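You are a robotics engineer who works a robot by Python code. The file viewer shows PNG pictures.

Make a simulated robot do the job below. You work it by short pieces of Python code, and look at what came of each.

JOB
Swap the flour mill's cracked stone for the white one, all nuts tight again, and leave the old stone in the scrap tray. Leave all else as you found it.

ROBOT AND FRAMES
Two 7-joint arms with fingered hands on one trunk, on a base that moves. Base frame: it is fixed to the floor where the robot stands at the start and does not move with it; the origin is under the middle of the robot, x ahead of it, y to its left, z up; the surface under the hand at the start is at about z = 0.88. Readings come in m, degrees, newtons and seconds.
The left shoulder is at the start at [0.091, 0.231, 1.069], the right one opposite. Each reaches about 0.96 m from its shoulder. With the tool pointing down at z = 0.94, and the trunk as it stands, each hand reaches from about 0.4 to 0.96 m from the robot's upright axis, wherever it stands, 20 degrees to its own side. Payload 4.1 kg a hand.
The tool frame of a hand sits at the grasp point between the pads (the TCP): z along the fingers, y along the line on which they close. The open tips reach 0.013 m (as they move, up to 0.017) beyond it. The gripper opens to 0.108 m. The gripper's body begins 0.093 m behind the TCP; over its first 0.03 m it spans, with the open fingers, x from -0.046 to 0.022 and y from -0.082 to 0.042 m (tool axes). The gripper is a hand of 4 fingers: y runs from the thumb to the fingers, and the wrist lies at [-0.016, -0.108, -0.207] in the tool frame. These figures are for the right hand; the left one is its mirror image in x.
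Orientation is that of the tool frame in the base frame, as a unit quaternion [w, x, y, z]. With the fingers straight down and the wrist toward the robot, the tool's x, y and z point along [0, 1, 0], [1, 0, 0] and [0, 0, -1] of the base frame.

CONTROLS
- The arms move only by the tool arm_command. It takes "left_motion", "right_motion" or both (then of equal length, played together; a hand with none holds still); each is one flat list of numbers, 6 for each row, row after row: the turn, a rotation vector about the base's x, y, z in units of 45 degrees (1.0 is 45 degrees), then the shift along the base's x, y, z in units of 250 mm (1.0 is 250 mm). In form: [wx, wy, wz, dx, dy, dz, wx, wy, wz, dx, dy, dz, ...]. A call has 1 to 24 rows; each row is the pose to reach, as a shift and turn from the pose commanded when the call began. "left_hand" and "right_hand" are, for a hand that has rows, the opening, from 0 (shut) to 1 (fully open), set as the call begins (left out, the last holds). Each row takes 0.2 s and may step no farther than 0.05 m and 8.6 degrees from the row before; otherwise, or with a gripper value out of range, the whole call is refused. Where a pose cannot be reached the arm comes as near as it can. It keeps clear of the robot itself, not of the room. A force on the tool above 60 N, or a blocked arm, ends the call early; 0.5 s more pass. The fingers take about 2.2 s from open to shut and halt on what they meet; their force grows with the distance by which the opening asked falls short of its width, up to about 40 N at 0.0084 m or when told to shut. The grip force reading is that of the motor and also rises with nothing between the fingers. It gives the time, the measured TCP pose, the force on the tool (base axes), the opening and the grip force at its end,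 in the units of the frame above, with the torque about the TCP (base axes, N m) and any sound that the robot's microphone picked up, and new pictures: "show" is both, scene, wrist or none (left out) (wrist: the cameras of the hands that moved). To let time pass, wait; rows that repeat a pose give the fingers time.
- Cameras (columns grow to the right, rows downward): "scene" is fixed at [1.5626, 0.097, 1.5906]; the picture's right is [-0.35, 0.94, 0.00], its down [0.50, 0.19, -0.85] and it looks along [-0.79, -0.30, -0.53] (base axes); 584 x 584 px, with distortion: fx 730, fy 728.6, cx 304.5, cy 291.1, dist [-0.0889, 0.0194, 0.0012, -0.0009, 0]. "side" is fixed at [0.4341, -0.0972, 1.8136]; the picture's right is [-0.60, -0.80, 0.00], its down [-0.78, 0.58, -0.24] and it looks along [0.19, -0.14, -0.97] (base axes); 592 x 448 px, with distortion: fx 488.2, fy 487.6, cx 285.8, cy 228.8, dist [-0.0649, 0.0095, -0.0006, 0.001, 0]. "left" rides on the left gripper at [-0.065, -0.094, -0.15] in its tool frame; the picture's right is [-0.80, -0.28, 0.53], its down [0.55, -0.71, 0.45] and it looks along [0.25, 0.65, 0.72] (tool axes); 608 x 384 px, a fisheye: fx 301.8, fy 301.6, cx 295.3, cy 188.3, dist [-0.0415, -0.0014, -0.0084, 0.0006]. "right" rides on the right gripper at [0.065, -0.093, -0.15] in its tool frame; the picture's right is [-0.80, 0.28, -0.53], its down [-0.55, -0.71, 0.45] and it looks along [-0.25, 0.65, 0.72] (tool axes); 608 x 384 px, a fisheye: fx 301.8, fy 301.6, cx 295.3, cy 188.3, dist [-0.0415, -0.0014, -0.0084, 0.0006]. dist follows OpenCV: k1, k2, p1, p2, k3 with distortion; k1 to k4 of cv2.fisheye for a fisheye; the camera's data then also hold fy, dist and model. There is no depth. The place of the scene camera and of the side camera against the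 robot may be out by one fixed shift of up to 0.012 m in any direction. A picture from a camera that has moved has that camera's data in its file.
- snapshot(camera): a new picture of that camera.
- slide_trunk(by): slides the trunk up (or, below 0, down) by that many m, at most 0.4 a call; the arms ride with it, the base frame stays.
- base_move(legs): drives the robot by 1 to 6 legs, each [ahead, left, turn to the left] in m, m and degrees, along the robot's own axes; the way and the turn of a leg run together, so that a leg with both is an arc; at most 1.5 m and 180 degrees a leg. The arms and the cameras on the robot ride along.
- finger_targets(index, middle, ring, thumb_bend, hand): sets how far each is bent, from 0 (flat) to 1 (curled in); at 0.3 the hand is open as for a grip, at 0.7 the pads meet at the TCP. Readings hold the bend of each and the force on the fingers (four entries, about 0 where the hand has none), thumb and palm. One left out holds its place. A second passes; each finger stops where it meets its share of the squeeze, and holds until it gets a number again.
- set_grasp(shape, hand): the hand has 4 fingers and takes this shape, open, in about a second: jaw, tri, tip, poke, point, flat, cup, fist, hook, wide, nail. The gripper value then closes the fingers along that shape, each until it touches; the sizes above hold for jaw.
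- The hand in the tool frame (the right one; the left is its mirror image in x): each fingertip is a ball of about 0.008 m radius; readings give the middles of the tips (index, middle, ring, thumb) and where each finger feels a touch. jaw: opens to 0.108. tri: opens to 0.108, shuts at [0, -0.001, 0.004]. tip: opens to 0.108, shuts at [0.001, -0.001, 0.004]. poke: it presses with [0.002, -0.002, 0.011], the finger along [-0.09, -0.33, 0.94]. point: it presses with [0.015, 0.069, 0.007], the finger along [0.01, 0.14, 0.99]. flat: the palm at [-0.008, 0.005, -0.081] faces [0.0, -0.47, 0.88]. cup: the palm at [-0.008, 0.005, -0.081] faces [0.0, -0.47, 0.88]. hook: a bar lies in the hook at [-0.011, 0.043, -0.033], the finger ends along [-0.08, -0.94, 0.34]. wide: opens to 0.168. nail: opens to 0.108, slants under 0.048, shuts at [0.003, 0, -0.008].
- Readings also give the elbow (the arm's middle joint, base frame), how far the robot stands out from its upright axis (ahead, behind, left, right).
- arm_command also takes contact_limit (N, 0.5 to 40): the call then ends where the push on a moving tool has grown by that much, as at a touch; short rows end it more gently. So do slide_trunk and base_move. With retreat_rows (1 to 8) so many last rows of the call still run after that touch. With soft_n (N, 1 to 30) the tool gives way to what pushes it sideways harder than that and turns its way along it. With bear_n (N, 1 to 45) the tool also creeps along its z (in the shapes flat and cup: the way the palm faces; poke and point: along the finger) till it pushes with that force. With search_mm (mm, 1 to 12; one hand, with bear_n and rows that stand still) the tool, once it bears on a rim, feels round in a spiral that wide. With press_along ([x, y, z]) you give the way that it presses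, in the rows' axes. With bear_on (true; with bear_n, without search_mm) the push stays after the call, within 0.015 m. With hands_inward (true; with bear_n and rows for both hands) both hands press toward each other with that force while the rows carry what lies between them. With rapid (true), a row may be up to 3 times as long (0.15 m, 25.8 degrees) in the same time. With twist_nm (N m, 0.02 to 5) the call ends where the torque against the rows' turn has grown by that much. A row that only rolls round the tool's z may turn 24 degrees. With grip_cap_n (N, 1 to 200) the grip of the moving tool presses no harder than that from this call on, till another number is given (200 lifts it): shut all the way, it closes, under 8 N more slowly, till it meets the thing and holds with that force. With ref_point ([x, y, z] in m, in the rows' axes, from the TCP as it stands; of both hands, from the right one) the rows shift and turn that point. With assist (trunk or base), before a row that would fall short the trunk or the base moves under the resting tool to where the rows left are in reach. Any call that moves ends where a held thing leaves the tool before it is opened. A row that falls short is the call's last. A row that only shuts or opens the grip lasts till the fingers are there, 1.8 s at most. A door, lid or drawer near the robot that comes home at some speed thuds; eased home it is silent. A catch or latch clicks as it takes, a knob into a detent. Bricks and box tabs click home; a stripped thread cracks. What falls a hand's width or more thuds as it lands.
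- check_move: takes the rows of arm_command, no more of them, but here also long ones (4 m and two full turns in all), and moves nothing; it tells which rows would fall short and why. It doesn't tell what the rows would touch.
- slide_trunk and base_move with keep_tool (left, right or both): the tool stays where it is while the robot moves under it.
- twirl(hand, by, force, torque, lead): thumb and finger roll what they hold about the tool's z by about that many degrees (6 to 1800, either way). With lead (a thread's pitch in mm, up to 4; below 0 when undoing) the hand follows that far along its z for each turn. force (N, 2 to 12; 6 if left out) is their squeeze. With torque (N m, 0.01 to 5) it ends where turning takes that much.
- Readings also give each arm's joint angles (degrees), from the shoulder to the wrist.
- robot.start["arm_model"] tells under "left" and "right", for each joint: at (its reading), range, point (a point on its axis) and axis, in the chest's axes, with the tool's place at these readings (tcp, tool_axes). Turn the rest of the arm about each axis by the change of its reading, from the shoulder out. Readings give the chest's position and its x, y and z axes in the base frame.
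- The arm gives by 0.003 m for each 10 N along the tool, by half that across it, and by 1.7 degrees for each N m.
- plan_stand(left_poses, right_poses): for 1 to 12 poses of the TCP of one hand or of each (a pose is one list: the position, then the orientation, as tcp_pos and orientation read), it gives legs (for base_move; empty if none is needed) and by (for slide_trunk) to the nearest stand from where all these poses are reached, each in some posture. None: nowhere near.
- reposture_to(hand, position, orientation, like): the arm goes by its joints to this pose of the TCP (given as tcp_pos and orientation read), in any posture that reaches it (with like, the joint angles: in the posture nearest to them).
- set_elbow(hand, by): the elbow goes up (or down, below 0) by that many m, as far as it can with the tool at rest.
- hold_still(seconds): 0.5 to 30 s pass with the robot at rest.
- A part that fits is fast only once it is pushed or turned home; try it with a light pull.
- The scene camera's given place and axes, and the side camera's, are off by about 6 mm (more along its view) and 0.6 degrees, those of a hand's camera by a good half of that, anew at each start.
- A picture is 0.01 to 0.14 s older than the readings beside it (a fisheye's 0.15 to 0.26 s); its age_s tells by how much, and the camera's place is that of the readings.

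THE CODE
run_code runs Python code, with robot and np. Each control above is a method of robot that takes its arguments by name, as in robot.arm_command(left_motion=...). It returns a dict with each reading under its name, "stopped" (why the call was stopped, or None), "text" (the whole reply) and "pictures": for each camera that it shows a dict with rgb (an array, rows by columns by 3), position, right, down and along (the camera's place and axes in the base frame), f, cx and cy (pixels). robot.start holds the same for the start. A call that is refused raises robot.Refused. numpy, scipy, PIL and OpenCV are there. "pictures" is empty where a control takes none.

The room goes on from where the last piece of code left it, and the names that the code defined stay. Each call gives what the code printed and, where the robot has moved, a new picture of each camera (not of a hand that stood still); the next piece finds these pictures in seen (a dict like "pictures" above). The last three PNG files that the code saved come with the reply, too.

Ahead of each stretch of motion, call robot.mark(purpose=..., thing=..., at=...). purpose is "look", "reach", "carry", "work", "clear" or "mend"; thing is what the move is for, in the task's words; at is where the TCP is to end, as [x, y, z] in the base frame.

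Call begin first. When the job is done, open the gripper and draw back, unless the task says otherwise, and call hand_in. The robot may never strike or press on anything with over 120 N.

Request:
begin()

```text
The code runs in /workdir/runs/start0.
clock: 0.0
left_tcp_pos: [0.6701, 0.0751, 1.1416]
left_orientation: [-0.002, 0.707, 0.707, -0.001]
left_contact_force: [0.5, 1.5, 0.2]
left_torque: [0.0, 0.06, 0.01]
left_finger_gap: 0.1078
left_gripper_force: 0.0
left_shape: jaw
left_bend: [0.3, 0.3, 0.3, 0.3]
left_finger forces: [0.1, 0.0, 0.0, 0.0, 0.1, 0.0]
left_fingertips: [[-0.0094, 0.0617, 0.0044], [0.0099, 0.0613, 0.0041], [0.0282, 0.0616, 0.0002], [0.0066, -0.0616, 0.0024]]
left_joint angles: [104.6, 47.6, -56.8, 76.0, -104.5, 95.3, -131.1]
left_elbow: [0.4213, 0.3623, 1.2169]
right_tcp_pos: [0.5244, -0.4143, 1.0888]
right_orientation: [-0.001, 0.706, 0.708, 0.0]
right_contact_force: [-0.3, 0.0, -0.6]
right_torque: [-0.01, 0.03, -0.02]
right_finger_gap: 0.1079
right_gripper_force: 0.0
right_shape: jaw
right_bend: [0.3, 0.3, 0.3, 0.3]
right_finger forces: [0.1, 0.1, 0.0, 0.1, 0.0, 0.1]
right_fingertips: [[0.009, 0.0603, 0.0041], [-0.0098, 0.0625, 0.0038], [-0.0284, 0.0623, -0.0001], [-0.0071, -0.0611, 0.0023]]
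right_joint angles: [6.7, 126.8, 11.0, 121.4, 106.8, -55.0, 41.5]
right_elbow: [0.0892, -0.5428, 1.2816]
trunk travel left (down, up): [-0.55, 0.39]
robot x, y, heading: [0.0025, 0.0007, -0.1]
stands out: [0.752, 0.289, 0.443, 0.628]
chest position: [0.0044, 0.0001, 1.0434]
chest axes: [[1.0, 0.0, -0.0036], [0.0, 1.0, 0.0011], [0.0036, -0.0011, 1.0]]
at 0 s; pictures: scene, right, left, side
```

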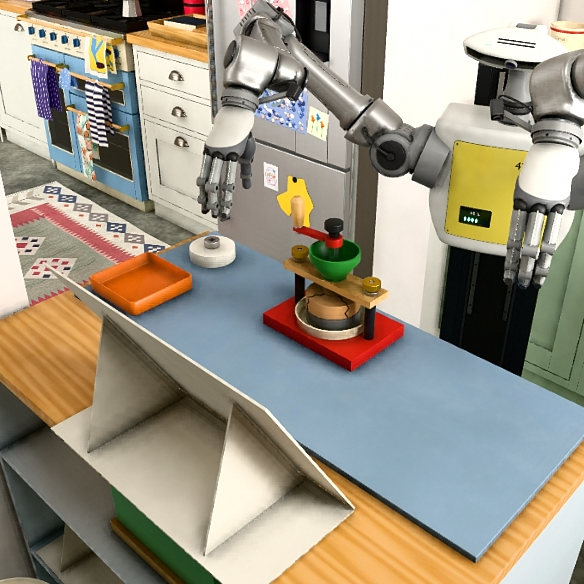

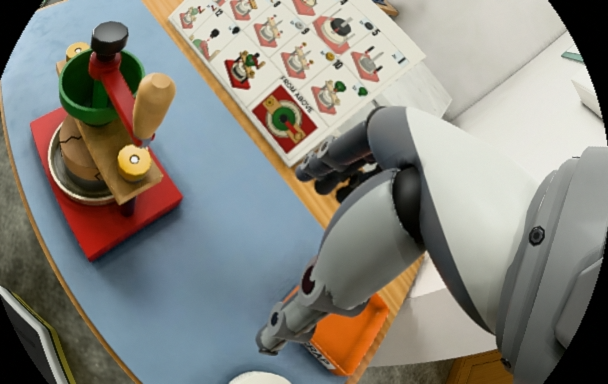

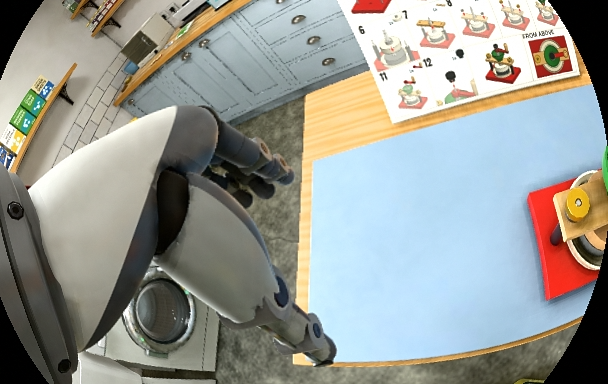

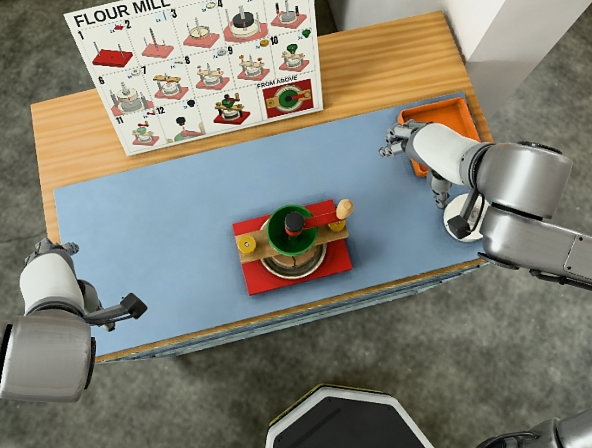

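```python
import cv2, numpy as np
from PIL import Image
print(robot.start.keys())
P=robot.start['pictures']
for k,v in P.items():
    print(k,{a:(b if a!='rgb' else b.shape) for a,b in v.items()})
def crop(img,x0,y0,x1,y1,s,name):
    im=Image.fromarray(img[y0:y1,x0:x1]).resize(((x1-x0)*s,(y1-y0)*s),Image.LANCZOS); im.save(name)
crop(P['side']['rgb'],60,0,330,160,5,'a.png')
crop(P['scene']['rgb'],240,180,420,380,6,'b.png')
crop(P['right']['rgb'],10,0,430,270,3,'c.png')
print(robot.start['arm_model'])
```

```text
dict_keys(['stopped', 'text', 'clock', 'left_tcp_pos', 'left_orientation', 'left_contact_force', 'left_torque', 'left_finger_gap', 'left_gripper_force', 'left_shape', 'left_bend', 'left_finger forces', 'left_fingertips', 'left_joint angles', 'left_elbow', 'right_tcp_pos', 'right_orientation', 'right_contact_force', 'right_torque', 'right_finger_gap', 'right_gripper_force', 'right_shape', 'right_bend', 'right_finger forces', 'right_fingertips', 'right_joint angles', 'right_elbow', 'trunk travel left (down, up)', 'robot x, y, heading', 'stands out', 'chest position', 'chest axes', 'pictures', 'arm_model'])
scene {'position': array([1.5626, 0.097 , 1.5906]), 'right': array([-0.3546,  0.935 ,  0.    ]), 'down': array([ 0.4955,  0.1879, -0.848 ]), 'along': array([-0.7929, -0.3007, -0.53  ]), 'f': 730.0, 'cx': 304.5, 'cy': 291.1, 'fy': 728.6, 'dist': array([-0.0889,  0.0194,  0.0012, -0.0009,  0.    ]), 'model': 'radial', 'age_s': 0.07, 'rgb': (584, 584, 3)}
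right {'position': array([ 0.4305, -0.3503,  1.24  ]), 'right': array([ 0.2855, -0.7982,  0.5305]), 'down': array([-0.7056, -0.5496, -0.4472]), 'along': array([ 0.6485, -0.2467, -0.7201]), 'f': 301.8, 'cx': 295.3, 'cy': 188.3, 'fy': 301.6, 'dist': array([-0.0415, -0.0014, -0.0084,  0.0006]), 'model': 'fisheye', 'age_s': 0.227, 'rgb': (384, 608, 3)}
left {'position': array([0.5775, 0.0102, 1.293 ]), 'right': array([-0.2835, -0.7979, -0.5321]), 'down': array([-0.7062,  0.5491, -0.447 ]), 'along': array([ 0.6487,  0.249 , -0.7191]), 'f': 301.8, 'cx': 295.3, 'cy': 188.3, 'fy': 301.6, 'dist': array([-0.0415, -0.0014, -0.0084,  0.0006]), 'model': 'fisheye', 'age_s': 0.19, 'rgb': (384, 608, 3)}
side {'position': array([ 0.4341, -0.0972,  1.8136]), 'right': array([-0.6016, -0.7988,  0.    ]), 'down': array([-0.7763,  0.5847, -0.2358]), 'along': array([ 0.1883, -0.1419, -0.9718]), 'f': 488.2, 'cx': 285.8, 'cy': 228.8, 'fy': 487.6, 'dist': array([-0.0649,  0.0095, -0.0006,  0.001 ,  0.    ]), 'model': 'radial', 'age_s': 0.067, 'rgb': (448, 592, 3)}
{'left': {'at': [104.62, 47.62, -56.83, 76.0, -104.46, 95.33, -131.13], 'range': [[-66.0, 170.0], [-23.0, 147.0], [-147.0, 147.0], [2.0, 144.0], [-164.0, 164.0], [-115.0, 115.0], [-172.0, 172.0]], 'point': [[0.0663, 0.1669, 0.0003], [0.0872, 0.2324, 0.0264], [0.1829, 0.2807, 0.0677], [0.4147, 0.3656, 0.1768], [0.4872, 0.306, 0.2346], [0.5524, 0.0948, 0.3109], [0.5858, 0.0948, 0.2672]], 'axis': [[0.0011, -0.9557, -0.2944], [-0.2557, -0.2849, 0.9238], [-0.833, -0.42, -0.3601], [0.4825, -0.233, -0.8443], [-0.4643, 0.7494, -0.4721], [0.5987, 0.6584, 0.4562], [-0.6068, 0.001, 0.7949]], 'slides': [False, False, False, False, False, False, False], 'tcp': [0.6619, 0.0784, 0.1046], 'tool_axes': [[0.0, 1.0, -0.0013], [1.0, 0.0001, 0.0062], [0.0062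, -0.0013, -1.0]]}, 'right': {'at': [6.71, 126.82, 11.0, 121.36, 106.8, -54.96, 41.46], 'range': [[-66.0, 170.0], [-23.0, 147.0], [-147.0, 147.0], [2.0, 144.0], [-164.0, 164.0], [-115.0, 115.0], [-172.0, 172.0]], 'point': [[0.0663, -0.1645, 0.0007], [0.0688, -0.238, 0.001], [0.0641, -0.33, 0.0696], [0.083, -0.5398, 0.2382], [0.1858, -0.5016, 0.2496], [0.4077, -0.4284, 0.2567], [0.441, -0.4284, 0.2129]], 'axis': [[-0.0011, -0.955, 0.2966], [-0.9928, -0.0346, -0.1151], [-0.0414, -0.8005, 0.5979], [-0.3002, 0.5807, 0.7567], [0.8353, 0.5431, -0.0854], [0.5277, -0.7484, 0.4017], [0.6059, 0.0002, -0.7956]], 'slides': [False, False, False, False, False, False, False], 'tcp': [0.517, -0.4122, 0.0502], 'tool_axes': [[-0.0013, 1.0, -0.0007], [1.0, 0.0013, 0.0051], [0.0051, -0.0007, -1.0]]}}
at 0 s; pictures: a.png, b.png, c.png
```

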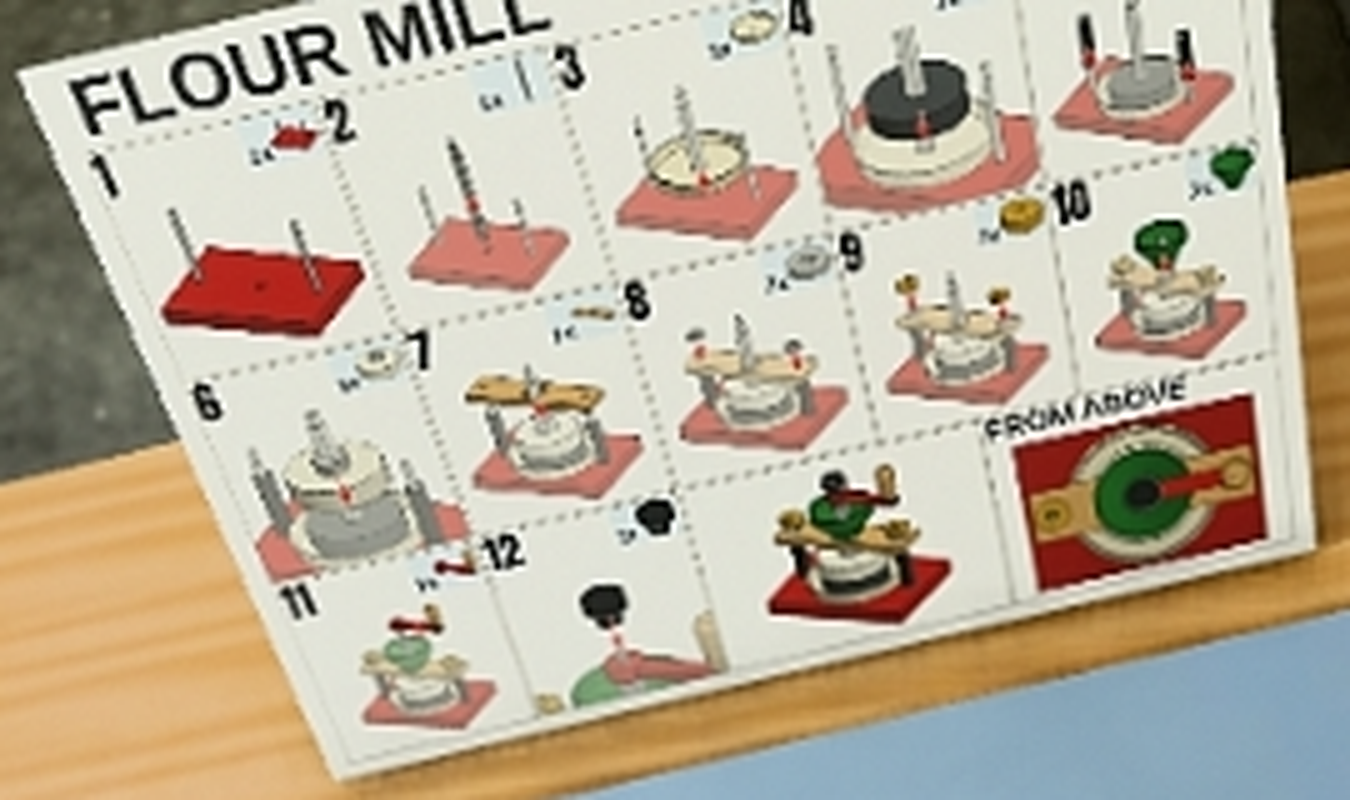

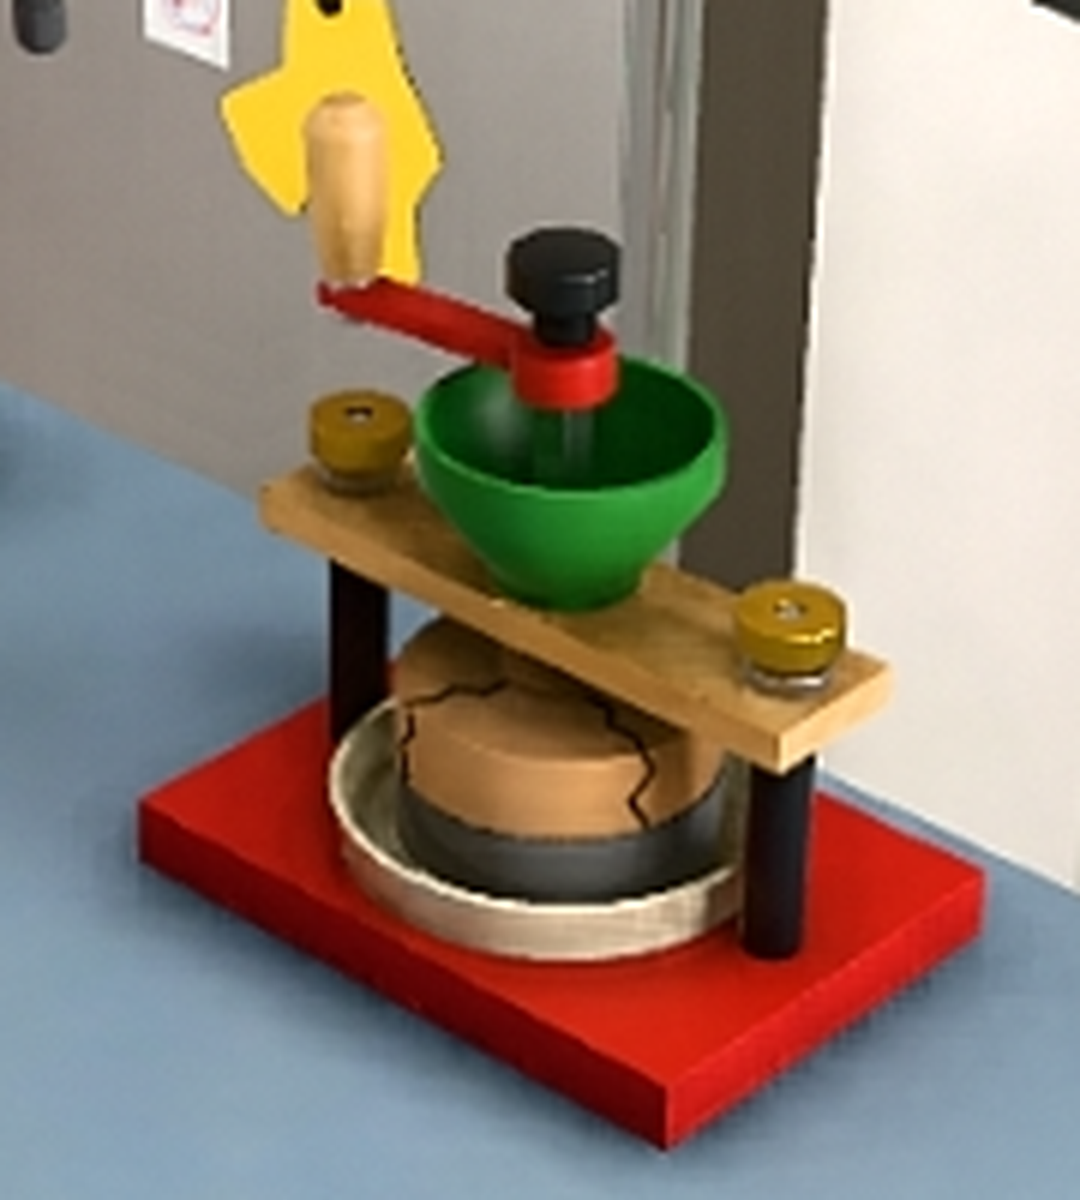

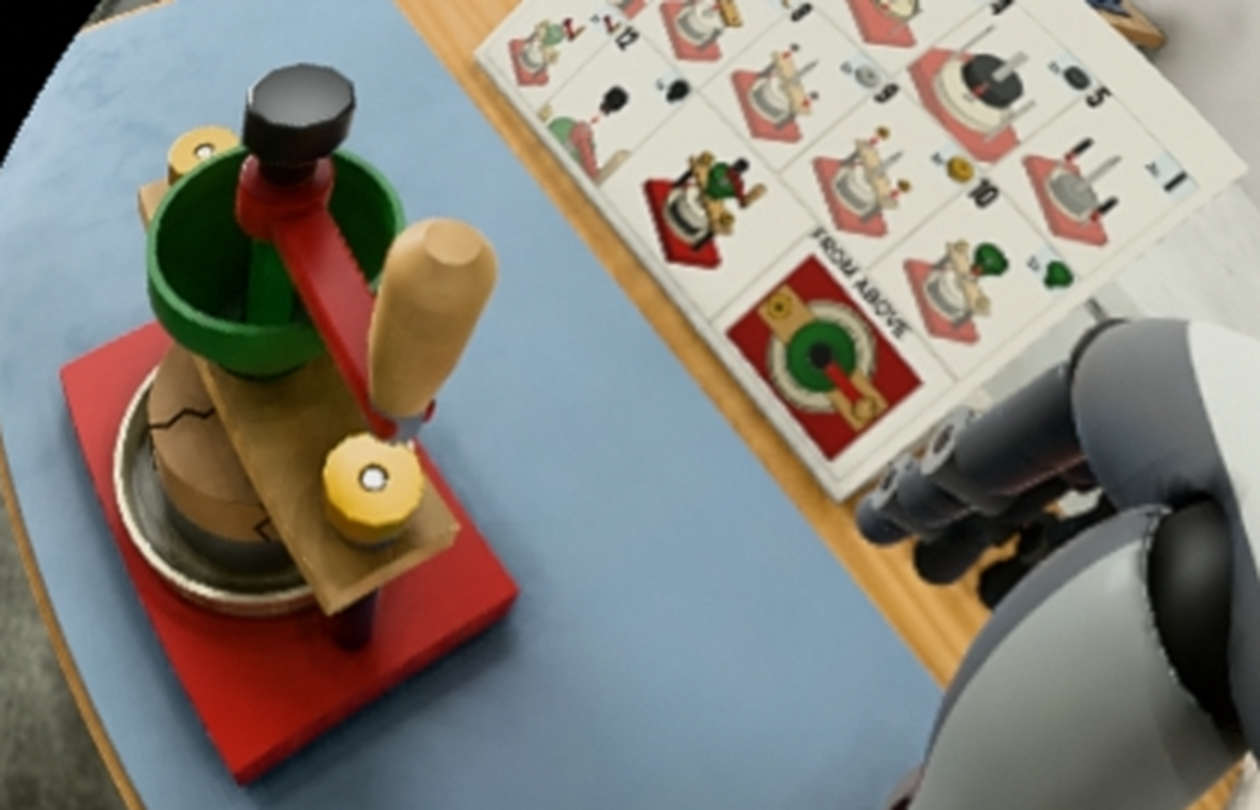

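```python
import cv2, numpy as np
from PIL import Image, ImageDraw
from scipy.spatial.transform import Rotation as Rot
from scipy.optimize import least_squares
np.set_printoptions(precision=4,suppress=True,linewidth=160)
def camR(c): return np.array([c['right'],c['down'],c['along']],float)
def proj(c,X):
    X=np.atleast_2d(np.array(X,float)); q=(X-c['position'])@camR(c).T
    d=c['dist']
    if c['model']=='fisheye':
        r=np.hypot(q[:,0],q[:,1]); th=np.arctan2(r,q[:,2])
        td=th*(1+d[0]*th**2+d[1]*th**4+d[2]*th**6+d[3]*th**8)
        s=td/np.maximum(r,1e-12); x=q[:,0]*s;y=q[:,1]*s
    else:
        a=q[:,0]/q[:,2];b=q[:,1]/q[:,2];r2=a*a+b*b
        k=1+d[0]*r2+d[1]*r2**2+d[4]*r2**3
        x=a*k+2*d[2]*a*b+d[3]*(r2+2*a*a); y=b*k+d[2]*(r2+2*b*b)+2*d[3]*a*b
    return np.c_[c['f']*x+c['cx'],c['fy']*y+c['cy']]
def ray(c,uv):
    K=np.array([[c['f'],0,c['cx']],[0,c['fy'],c['cy']],[0,0,1]])
    d=c['dist']
    if c['model']=='fisheye':
        x=(uv[0]-c['cx'])/c['f'];y=(uv[1]-c['cy'])/c['fy'];td=np.hypot(x,y);th=td
        for _ in range(30):
            f=th*(1+d[0]*th**2+d[1]*th**4+d[2]*th**6+d[3]*th**8)-td
            g=1+3*d[0]*th**2+5*d[1]*th**4+7*d[2]*th**6+9*d[3]*th**8
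            th-=f/g
        q=np.array([np.sin(th)*x/td,np.sin(th)*y/td,np.cos(th)])
    else:
        p=cv2.undistortPoints(np.array([[uv]],float),K,np.array(d))[0,0]; q=np.array([p[0],p[1],1])
    v=camR(c).T@q; return v/np.linalg.norm(v)
def onz(c,uv,z):
    v=ray(c,uv);p=np.array(c['position']); return p+v*(z-p[2])/v[2]
def tri(obs):
    A=np.zeros((3,3));b=np.zeros(3)
    for c,uv in obs:
        v=ray(c,uv);M=np.eye(3)-np.outer(v,v);A+=M;b+=M@c['position']
    X=np.linalg.solve(A,b)
    return X,[np.round(proj(c,X)[0]-uv,1) for c,uv in obs]
def avg(cam,n=6):
    ims=[]
    for i in range(n):
        r=robot.snapshot(camera=cam); c=r['pictures'][cam]; ims.append(c['rgb'].astype(float))
    c=dict(c); c['rgb']=np.clip(np.mean(ims,0),0,255).astype(np.uint8); return c
def view(c,x0,y0,x1,y1,s,name,pts=None,grid=10,gain=1.0,gamma=1.0):
    img=c['rgb'] if isinstance(c,dict) else c
    x0=max(int(x0),0);y0=max(int(y0),0);x1=min(int(x1),img.shape[1]);y1=min(int(y1),img.shape[0])
    a=img[y0:y1,x0:x1].astype(float)/255; a=np.clip((a*gain)**gamma,0,1); a=(a*255).astype(np.uint8)
    im=Image.fromarray(a).resize(((x1-x0)*s,(y1-y0)*s),Image.BICUBIC); d=ImageDraw.Draw(im)
    if grid:
        for x in range((x0+grid-1)//grid*grid,x1,grid):
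            X=(x-x0+.5)*s; d.line([X,0,X,8],fill=(255,0,255)); d.text((X+2,8),str(x),fill=(255,0,255))
        for y in range((y0+grid-1)//grid*grid,y1,grid):
            Y=(y-y0+.5)*s; d.line([0,Y,8,Y],fill=(255,0,255)); d.text((10,Y-5),str(y),fill=(255,0,255))
    if pts is not None:
        for p in pts:
            X=(p[0]-x0+.5)*s;Y=(p[1]-y0+.5)*s; d.ellipse([X-1.2,Y-1.2,X+1.2,Y+1.2],fill=(0,255,255))
    im.save(name)
S0={k:avg(k) for k in ['scene','side','left','right']}
print(np.abs(S0['side']['rgb'].astype(int)-P['side']['rgb']).mean())
view(S0['side'],220,185,370,305,8,'a.png')
view(S0['scene'],80,220,250,325,7,'b.png')
view(S0['left'],500,150,608,310,7,'c.png')
```

```text
0.703904239060489
at 0 s; pictures: a.png, b.png, c.png
```

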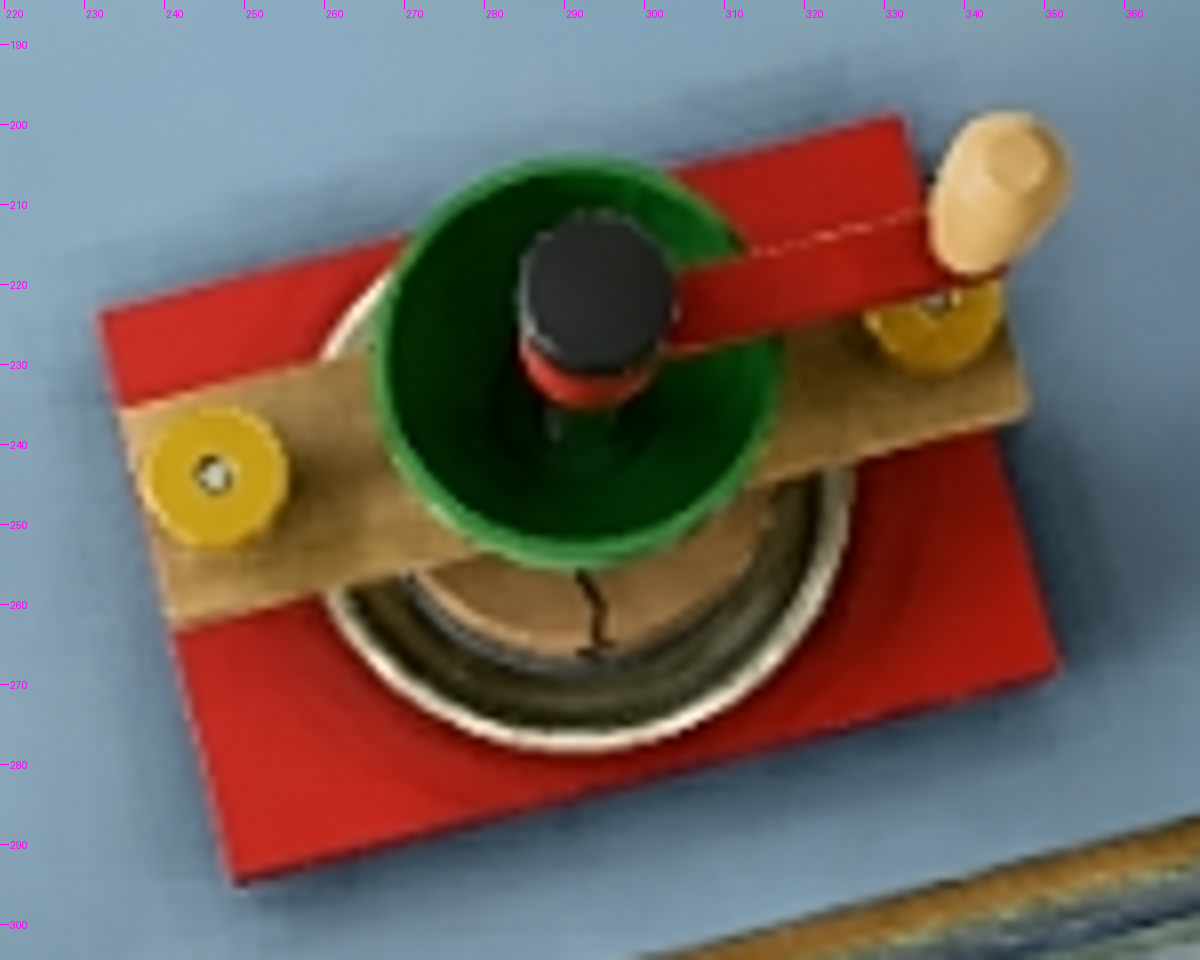

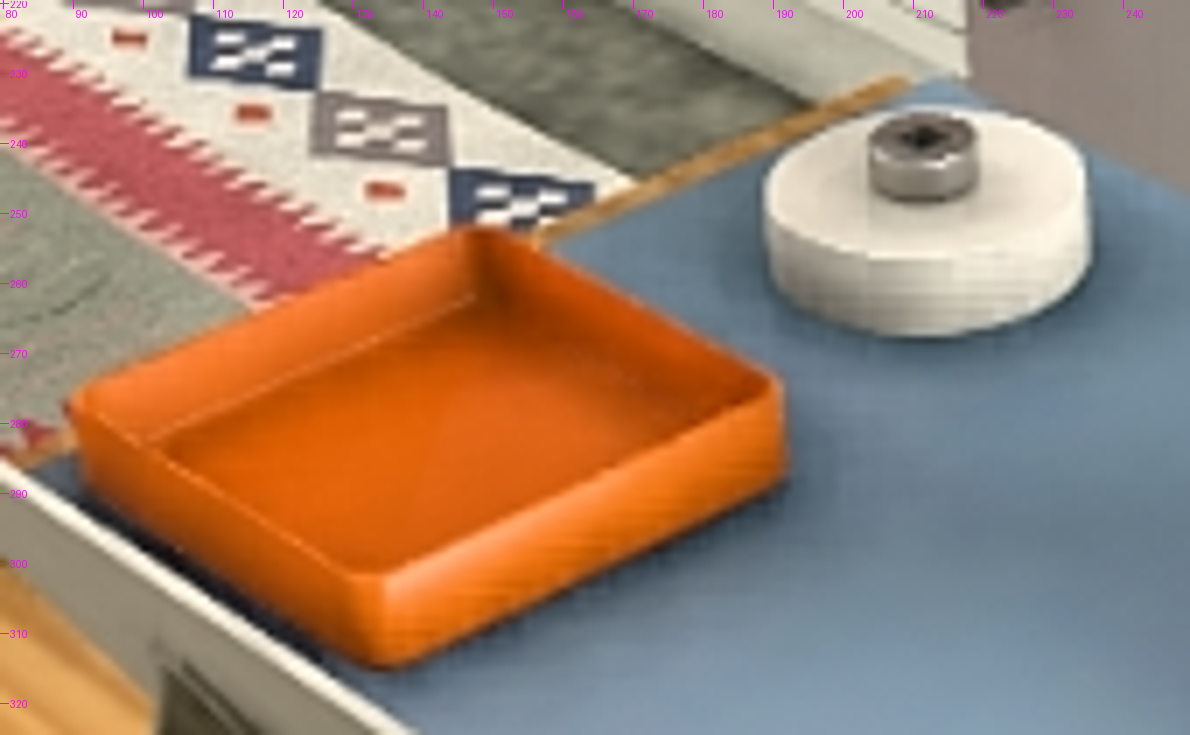

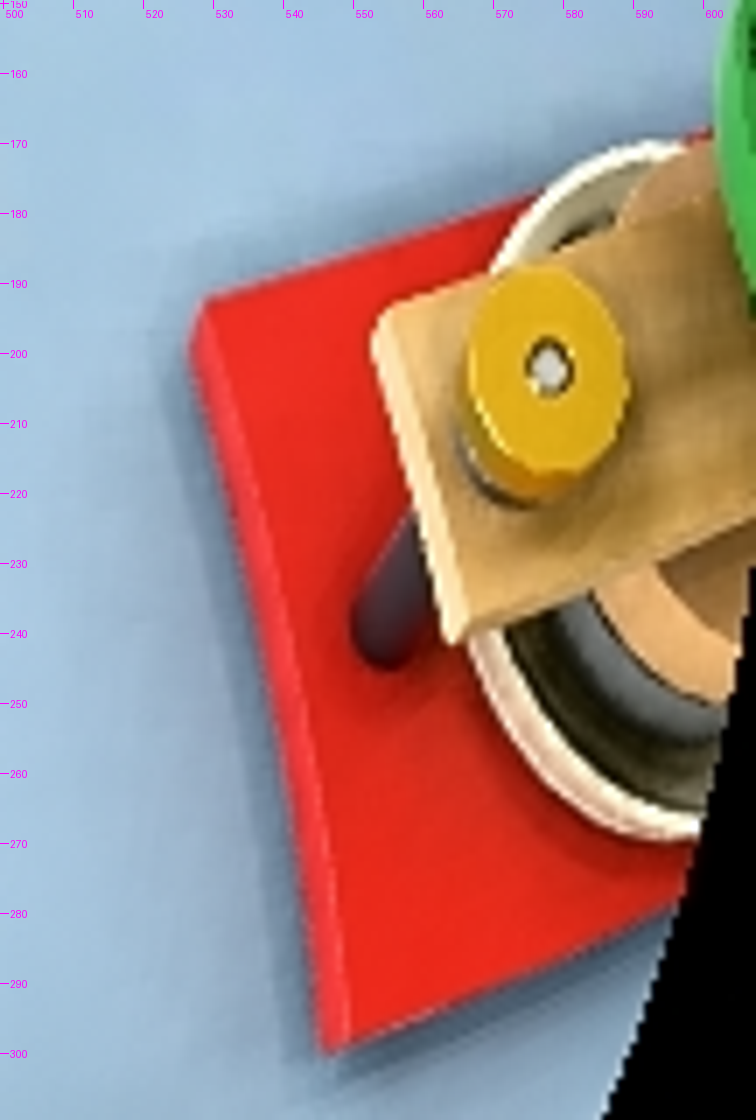

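```python
view(S0['scene'],255,185,415,380,7,'a.png')
view(S0['right'],20,10,200,270,5,'b.png')
view(S0['side'],380,80,520,270,6,'c.png')
```

```text
at 0 s; pictures: a.png, b.png, c.png
```

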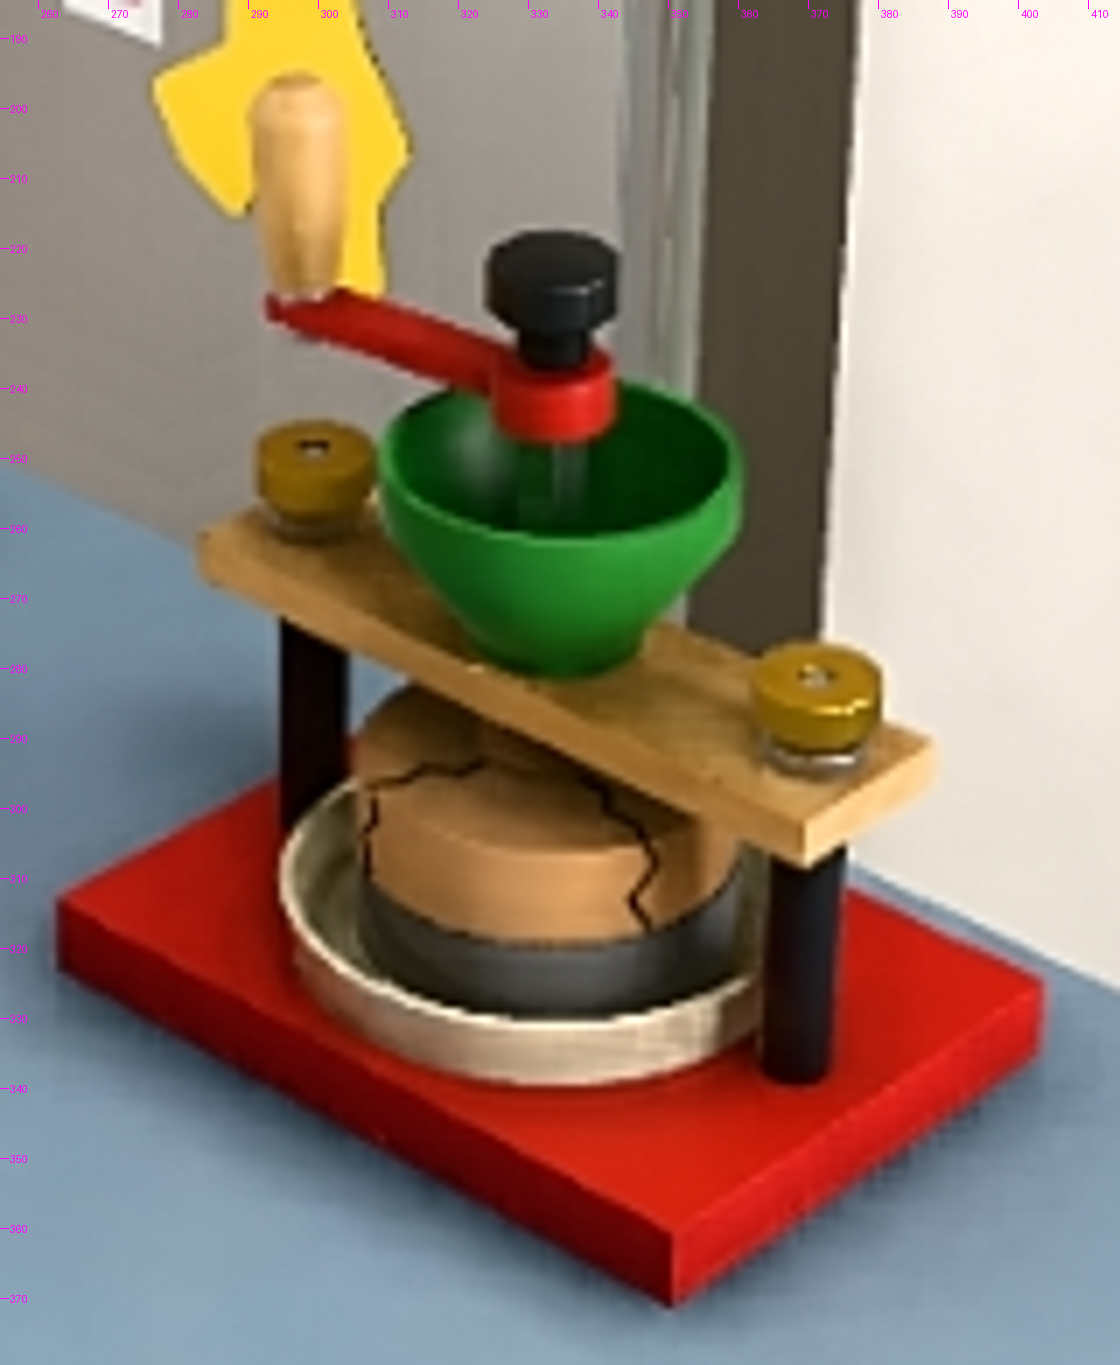

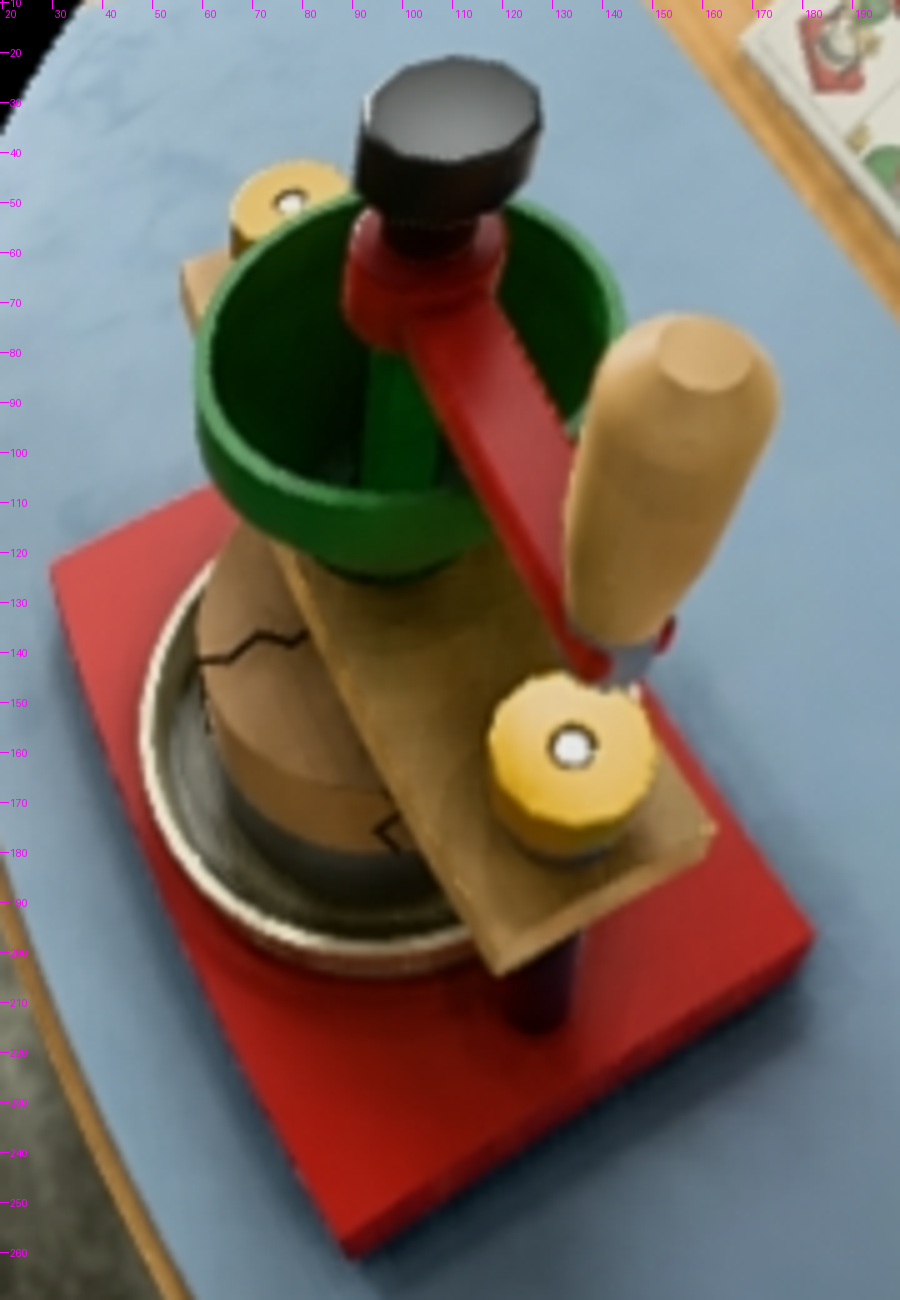

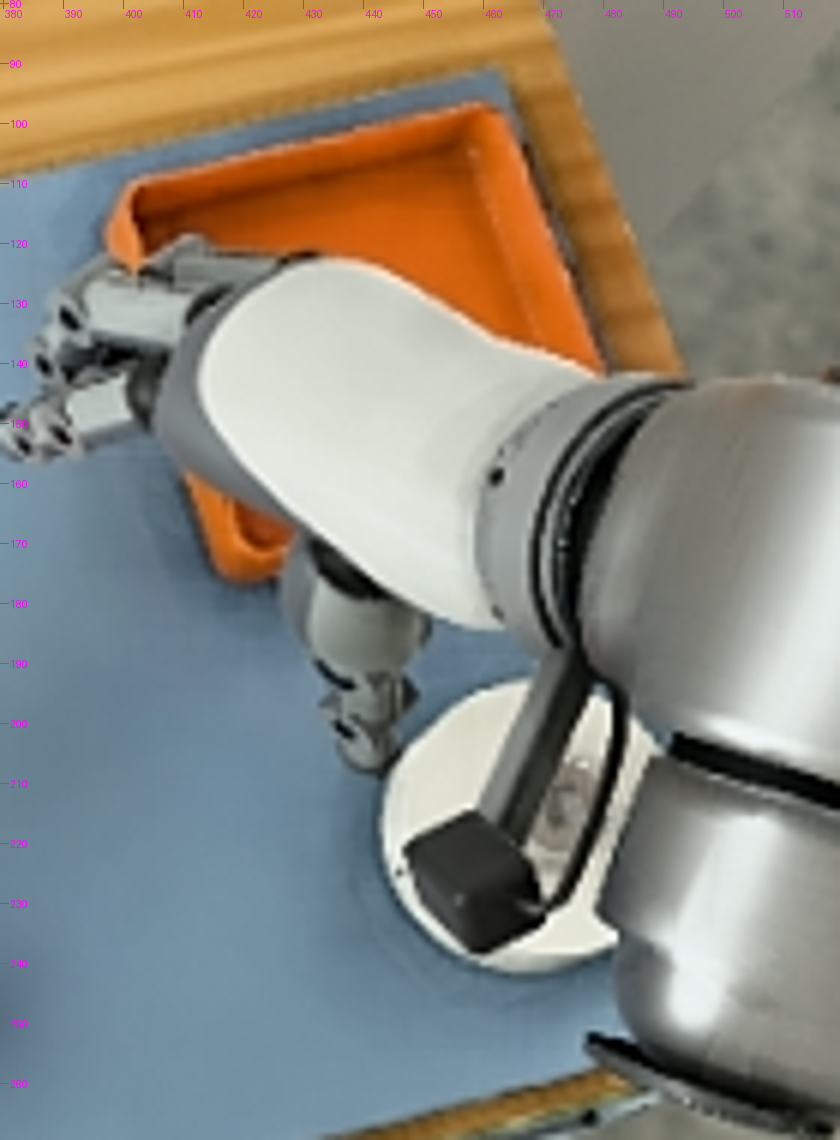

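```python
def px(x0,y0,s): return lambda X,Y:np.array([x0+X/s-.5,y0+Y/s-.5])
sc=px(255,185,7);sd=px(220,185,8);rt=px(20,10,5);lf=px(500,150,7)
O={'nutA':{'scene':sc(815,678),'side':sd(214,475),'right':rt(290,203),'left':lf(549,368)},
'nutB':{'scene':sc(314,449),'side':sd(935,298),'right':rt(572,747)},
'knob':{'scene':sc(553,258),'side':sd(598,290),'right':rt(455,107)},
'handle':{'scene':sc(298,82),'side':sd(1017,160),'right':rt(705,353)},
'bFB':{'scene':sc(58,903),'side':sd(902,114),'right':rt(816,933)},
'bFA':{'scene':sc(672,1235),'side':sd(98,315),'left':lf(205,300)},
'bNA':{'scene':sc(1044,985),'side':sd(233,882),'right':rt(50,570),'left':lf(350,1045)},
'bNB':{'side':sd(1060,665),'right':rt(347,1245)},
'rFA':{'scene':sc(805,822),'side':sd(120,412),'left':lf(388,305)},
'rNA':{'scene':sc(936,740),'side':sd(168,625),'right':rt(182,262),'left':lf(468,630)},
'rFB':{'scene':sc(200,540),'right':rt(716,826)},
'rNB':{'side':sd(1030,408),'right':rt(497,962)},
}
for k,o in O.items():
    print(k,*tri([(S0[c],uv) for c,uv in o.items()]))
view(S0['scene'],180,100,280,240,8,'a.png')
view(S0['scene'],480,170,584,300,8,'b.png')
view(S0['side'],0,150,200,380,5,'c.png')
```

```text
nutA [ 0.6123 -0.1468  1.0131] [array([ 3.7, -7.6]), array([-0.7, -2.3]), array([2.6, 9. ]), array([-6.1,  1.2])]
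nutB [ 0.5557 -0.2887  1.0059] [array([ 3. , -2.5]), array([-3.9, -2.2]), array([3.4, 9.3])]
knob [ 0.5845 -0.219   1.0873] [array([ 3.9, -5.2]), array([-4. , -2.8]), array([ 2.1, 12.6])]
handle [ 0.5543 -0.294   1.1037] [array([ 2.4, -4.2]), array([-4.9, -2.6]), array([ 1.5, 15. ])]
bFB [ 0.6125 -0.3368  0.8974] [array([ 1.6, -1.7]), array([-3.6, -1.8]), array([1.4, 5.9])]
bFA [ 0.6851 -0.1584  0.8944] [array([ 0.2, -1.2]), array([ 1.6, -2.2]), array([-2.4,  3. ])]
bNA [ 0.5544 -0.0992  0.9023] [array([ 4.5, -6. ]), array([-0.8, -1.5]), array([2.5, 7.9]), array([-4.5, -2.2])]
bNB [ 0.476  -0.2812  0.9208] [array([-0.3, -0.8]), array([-1.,  1.])]
rFA [ 0.64   -0.1453  0.9818] [array([ 0.1, -2.1]), array([ 2.5, -2.5]), array([-4.3,  4.2])]
rNA [ 0.596  -0.1213  0.9923] [array([ 4.3, -7.1]), array([-0.5, -2.3]), array([1.8, 9.1]), array([-5.9, -1. ])]
rFB [ 0.5794 -0.3106  0.9839] [array([2.1, 0.1]), array([3.3, 0.9])]
rNB [ 0.5186 -0.2936  1.0053] [array([-0.1, -0.7]), array([-1.3,  0.7])]
at 0 s; pictures: a.png, b.png, c.png
```

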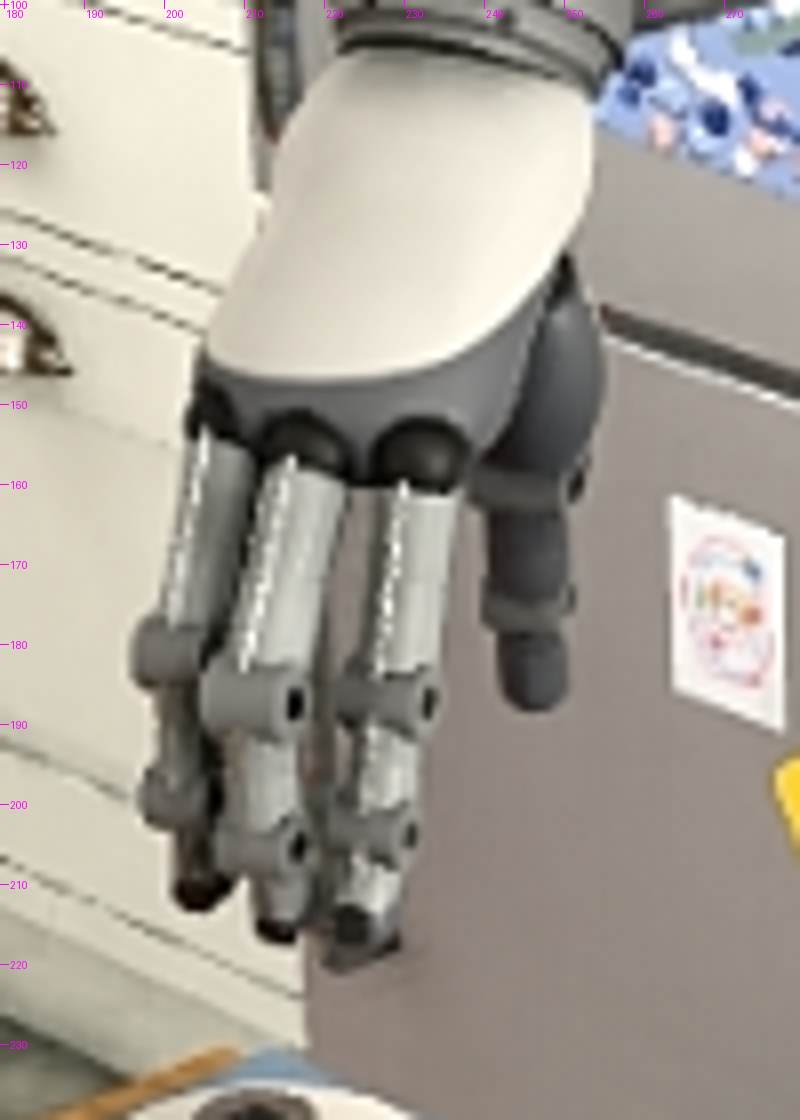

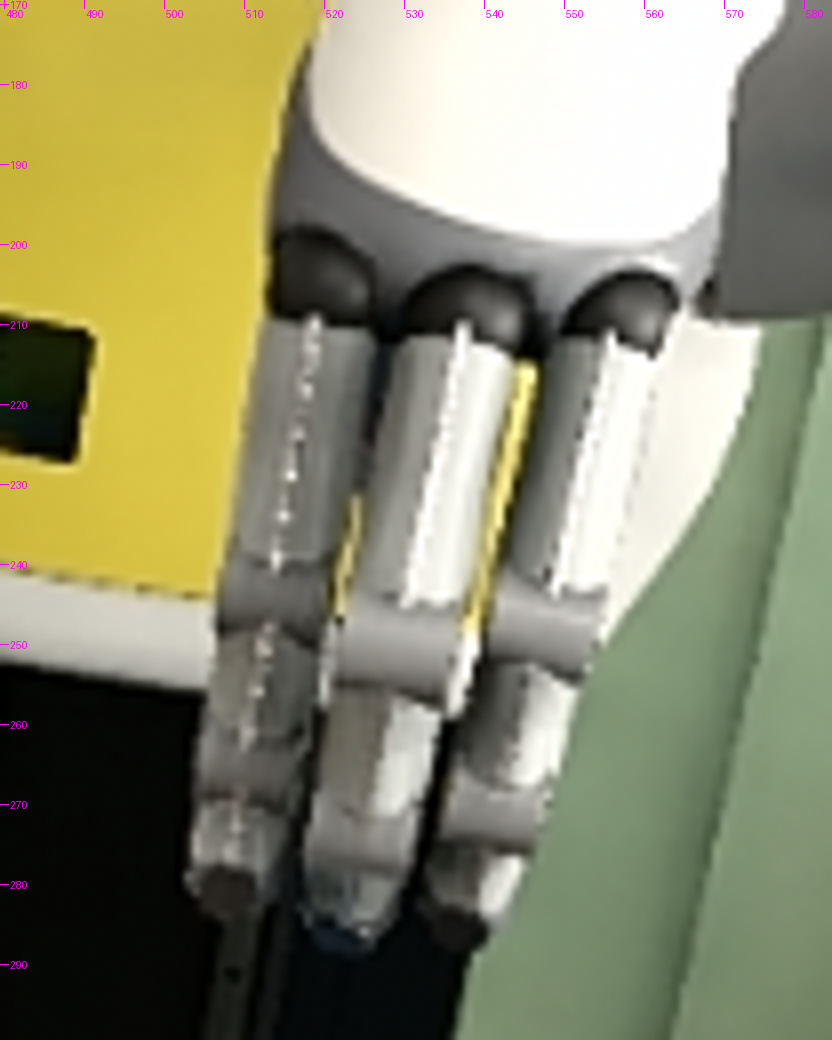

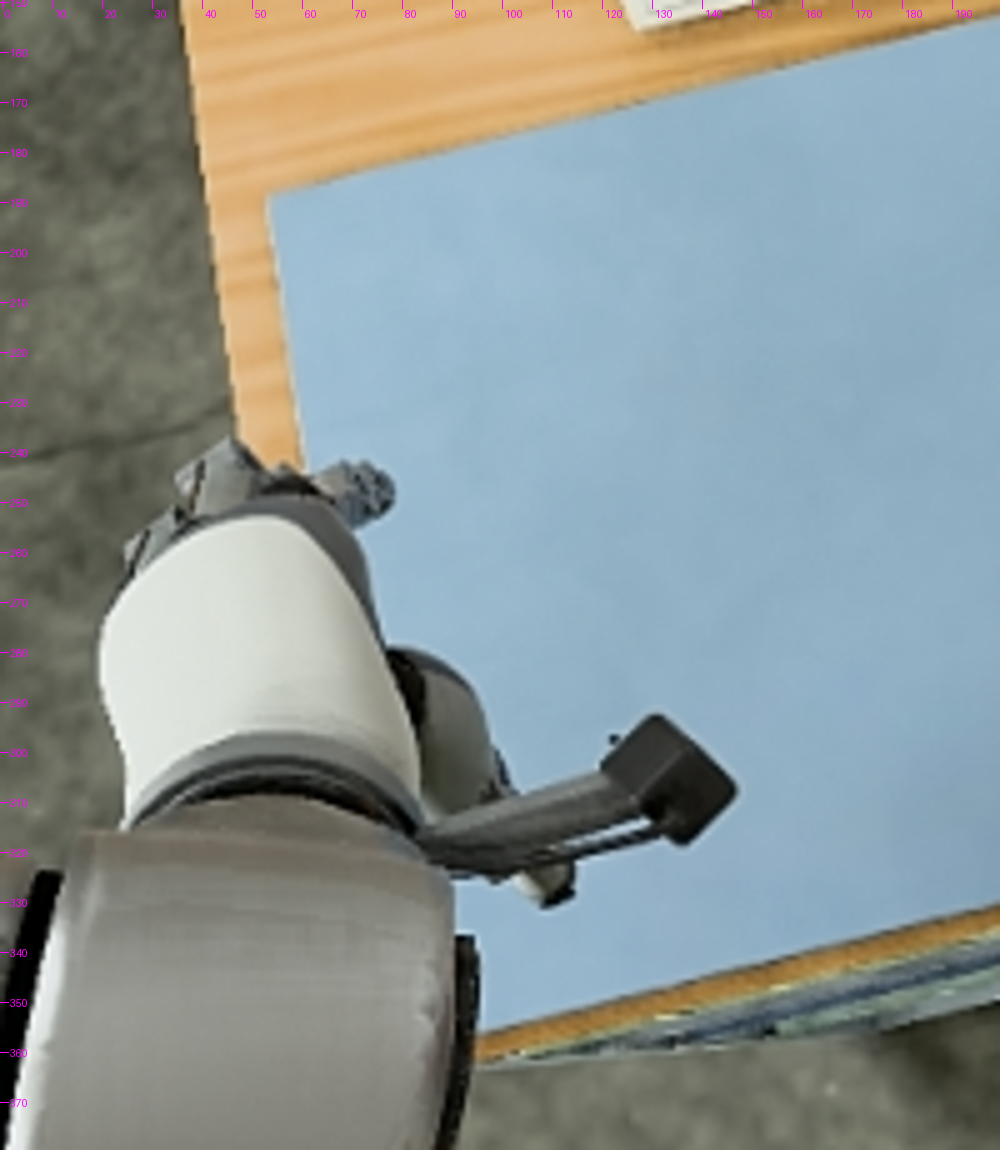

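```python
def qR(q): return Rot.from_quat([q[1],q[2],q[3],q[0]])
def tips(r,h):
    R=qR(r[h+'_orientation']); return np.array(r[h+'_tcp_pos'])+R.apply(np.array(r[h+'_fingertips']))
st=robot.start
TL,TR=tips(st,'left'),tips(st,'right')
def circ(c,X,r,n=24):
    v=X-c['position'];v/=np.linalg.norm(v);a=np.cross(v,[0,0,1.]);a/=np.linalg.norm(a);b=np.cross(v,a)
    t=np.linspace(0,2*np.pi,n,endpoint=False)
    return proj(c,X+r*(np.outer(np.cos(t),a)+np.outer(np.sin(t),b)))
def tipov(c,T): return np.vstack([circ(c,X,0.008) for X in T]+[proj(c,T)])
def mosaic(names,out):
    ims=[Image.open(n) for n in names]; W=sum(i.width for i in ims);H=max(i.height for i in ims)
    m=Image.new('RGB',(W,H));x=0
    for i in ims: m.paste(i,(x,0));x+=i.width
    m.save(out)
view(S0['scene'],190,170,260,230,10,'/tmp/1.png',tipov(S0['scene'],TR))
view(S0['scene'],490,245,560,305,10,'/tmp/2.png',tipov(S0['scene'],TL))
mosaic(['/tmp/1.png','/tmp/2.png'],'a.png')
view(S0['side'],365,115,465,220,8,'/tmp/1.png',tipov(S0['side'],TR))
view(S0['side'],40,230,130,340,8,'/tmp/2.png',tipov(S0['side'],TL))
mosaic(['/tmp/1.png','/tmp/2.png'],'b.png')
view(S0['right'],240,130,390,370,4,'/tmp/1.png',tipov(S0['right'],TR),gamma=.7)
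view(S0['left'],210,130,360,380,4,'/tmp/2.png',tipov(S0['left'],TL),gamma=.7)
mosaic(['/tmp/1.png','/tmp/2.png'],'c.png')
```

```text
at 0 s; pictures: 1.png, 2.png, c.png
```

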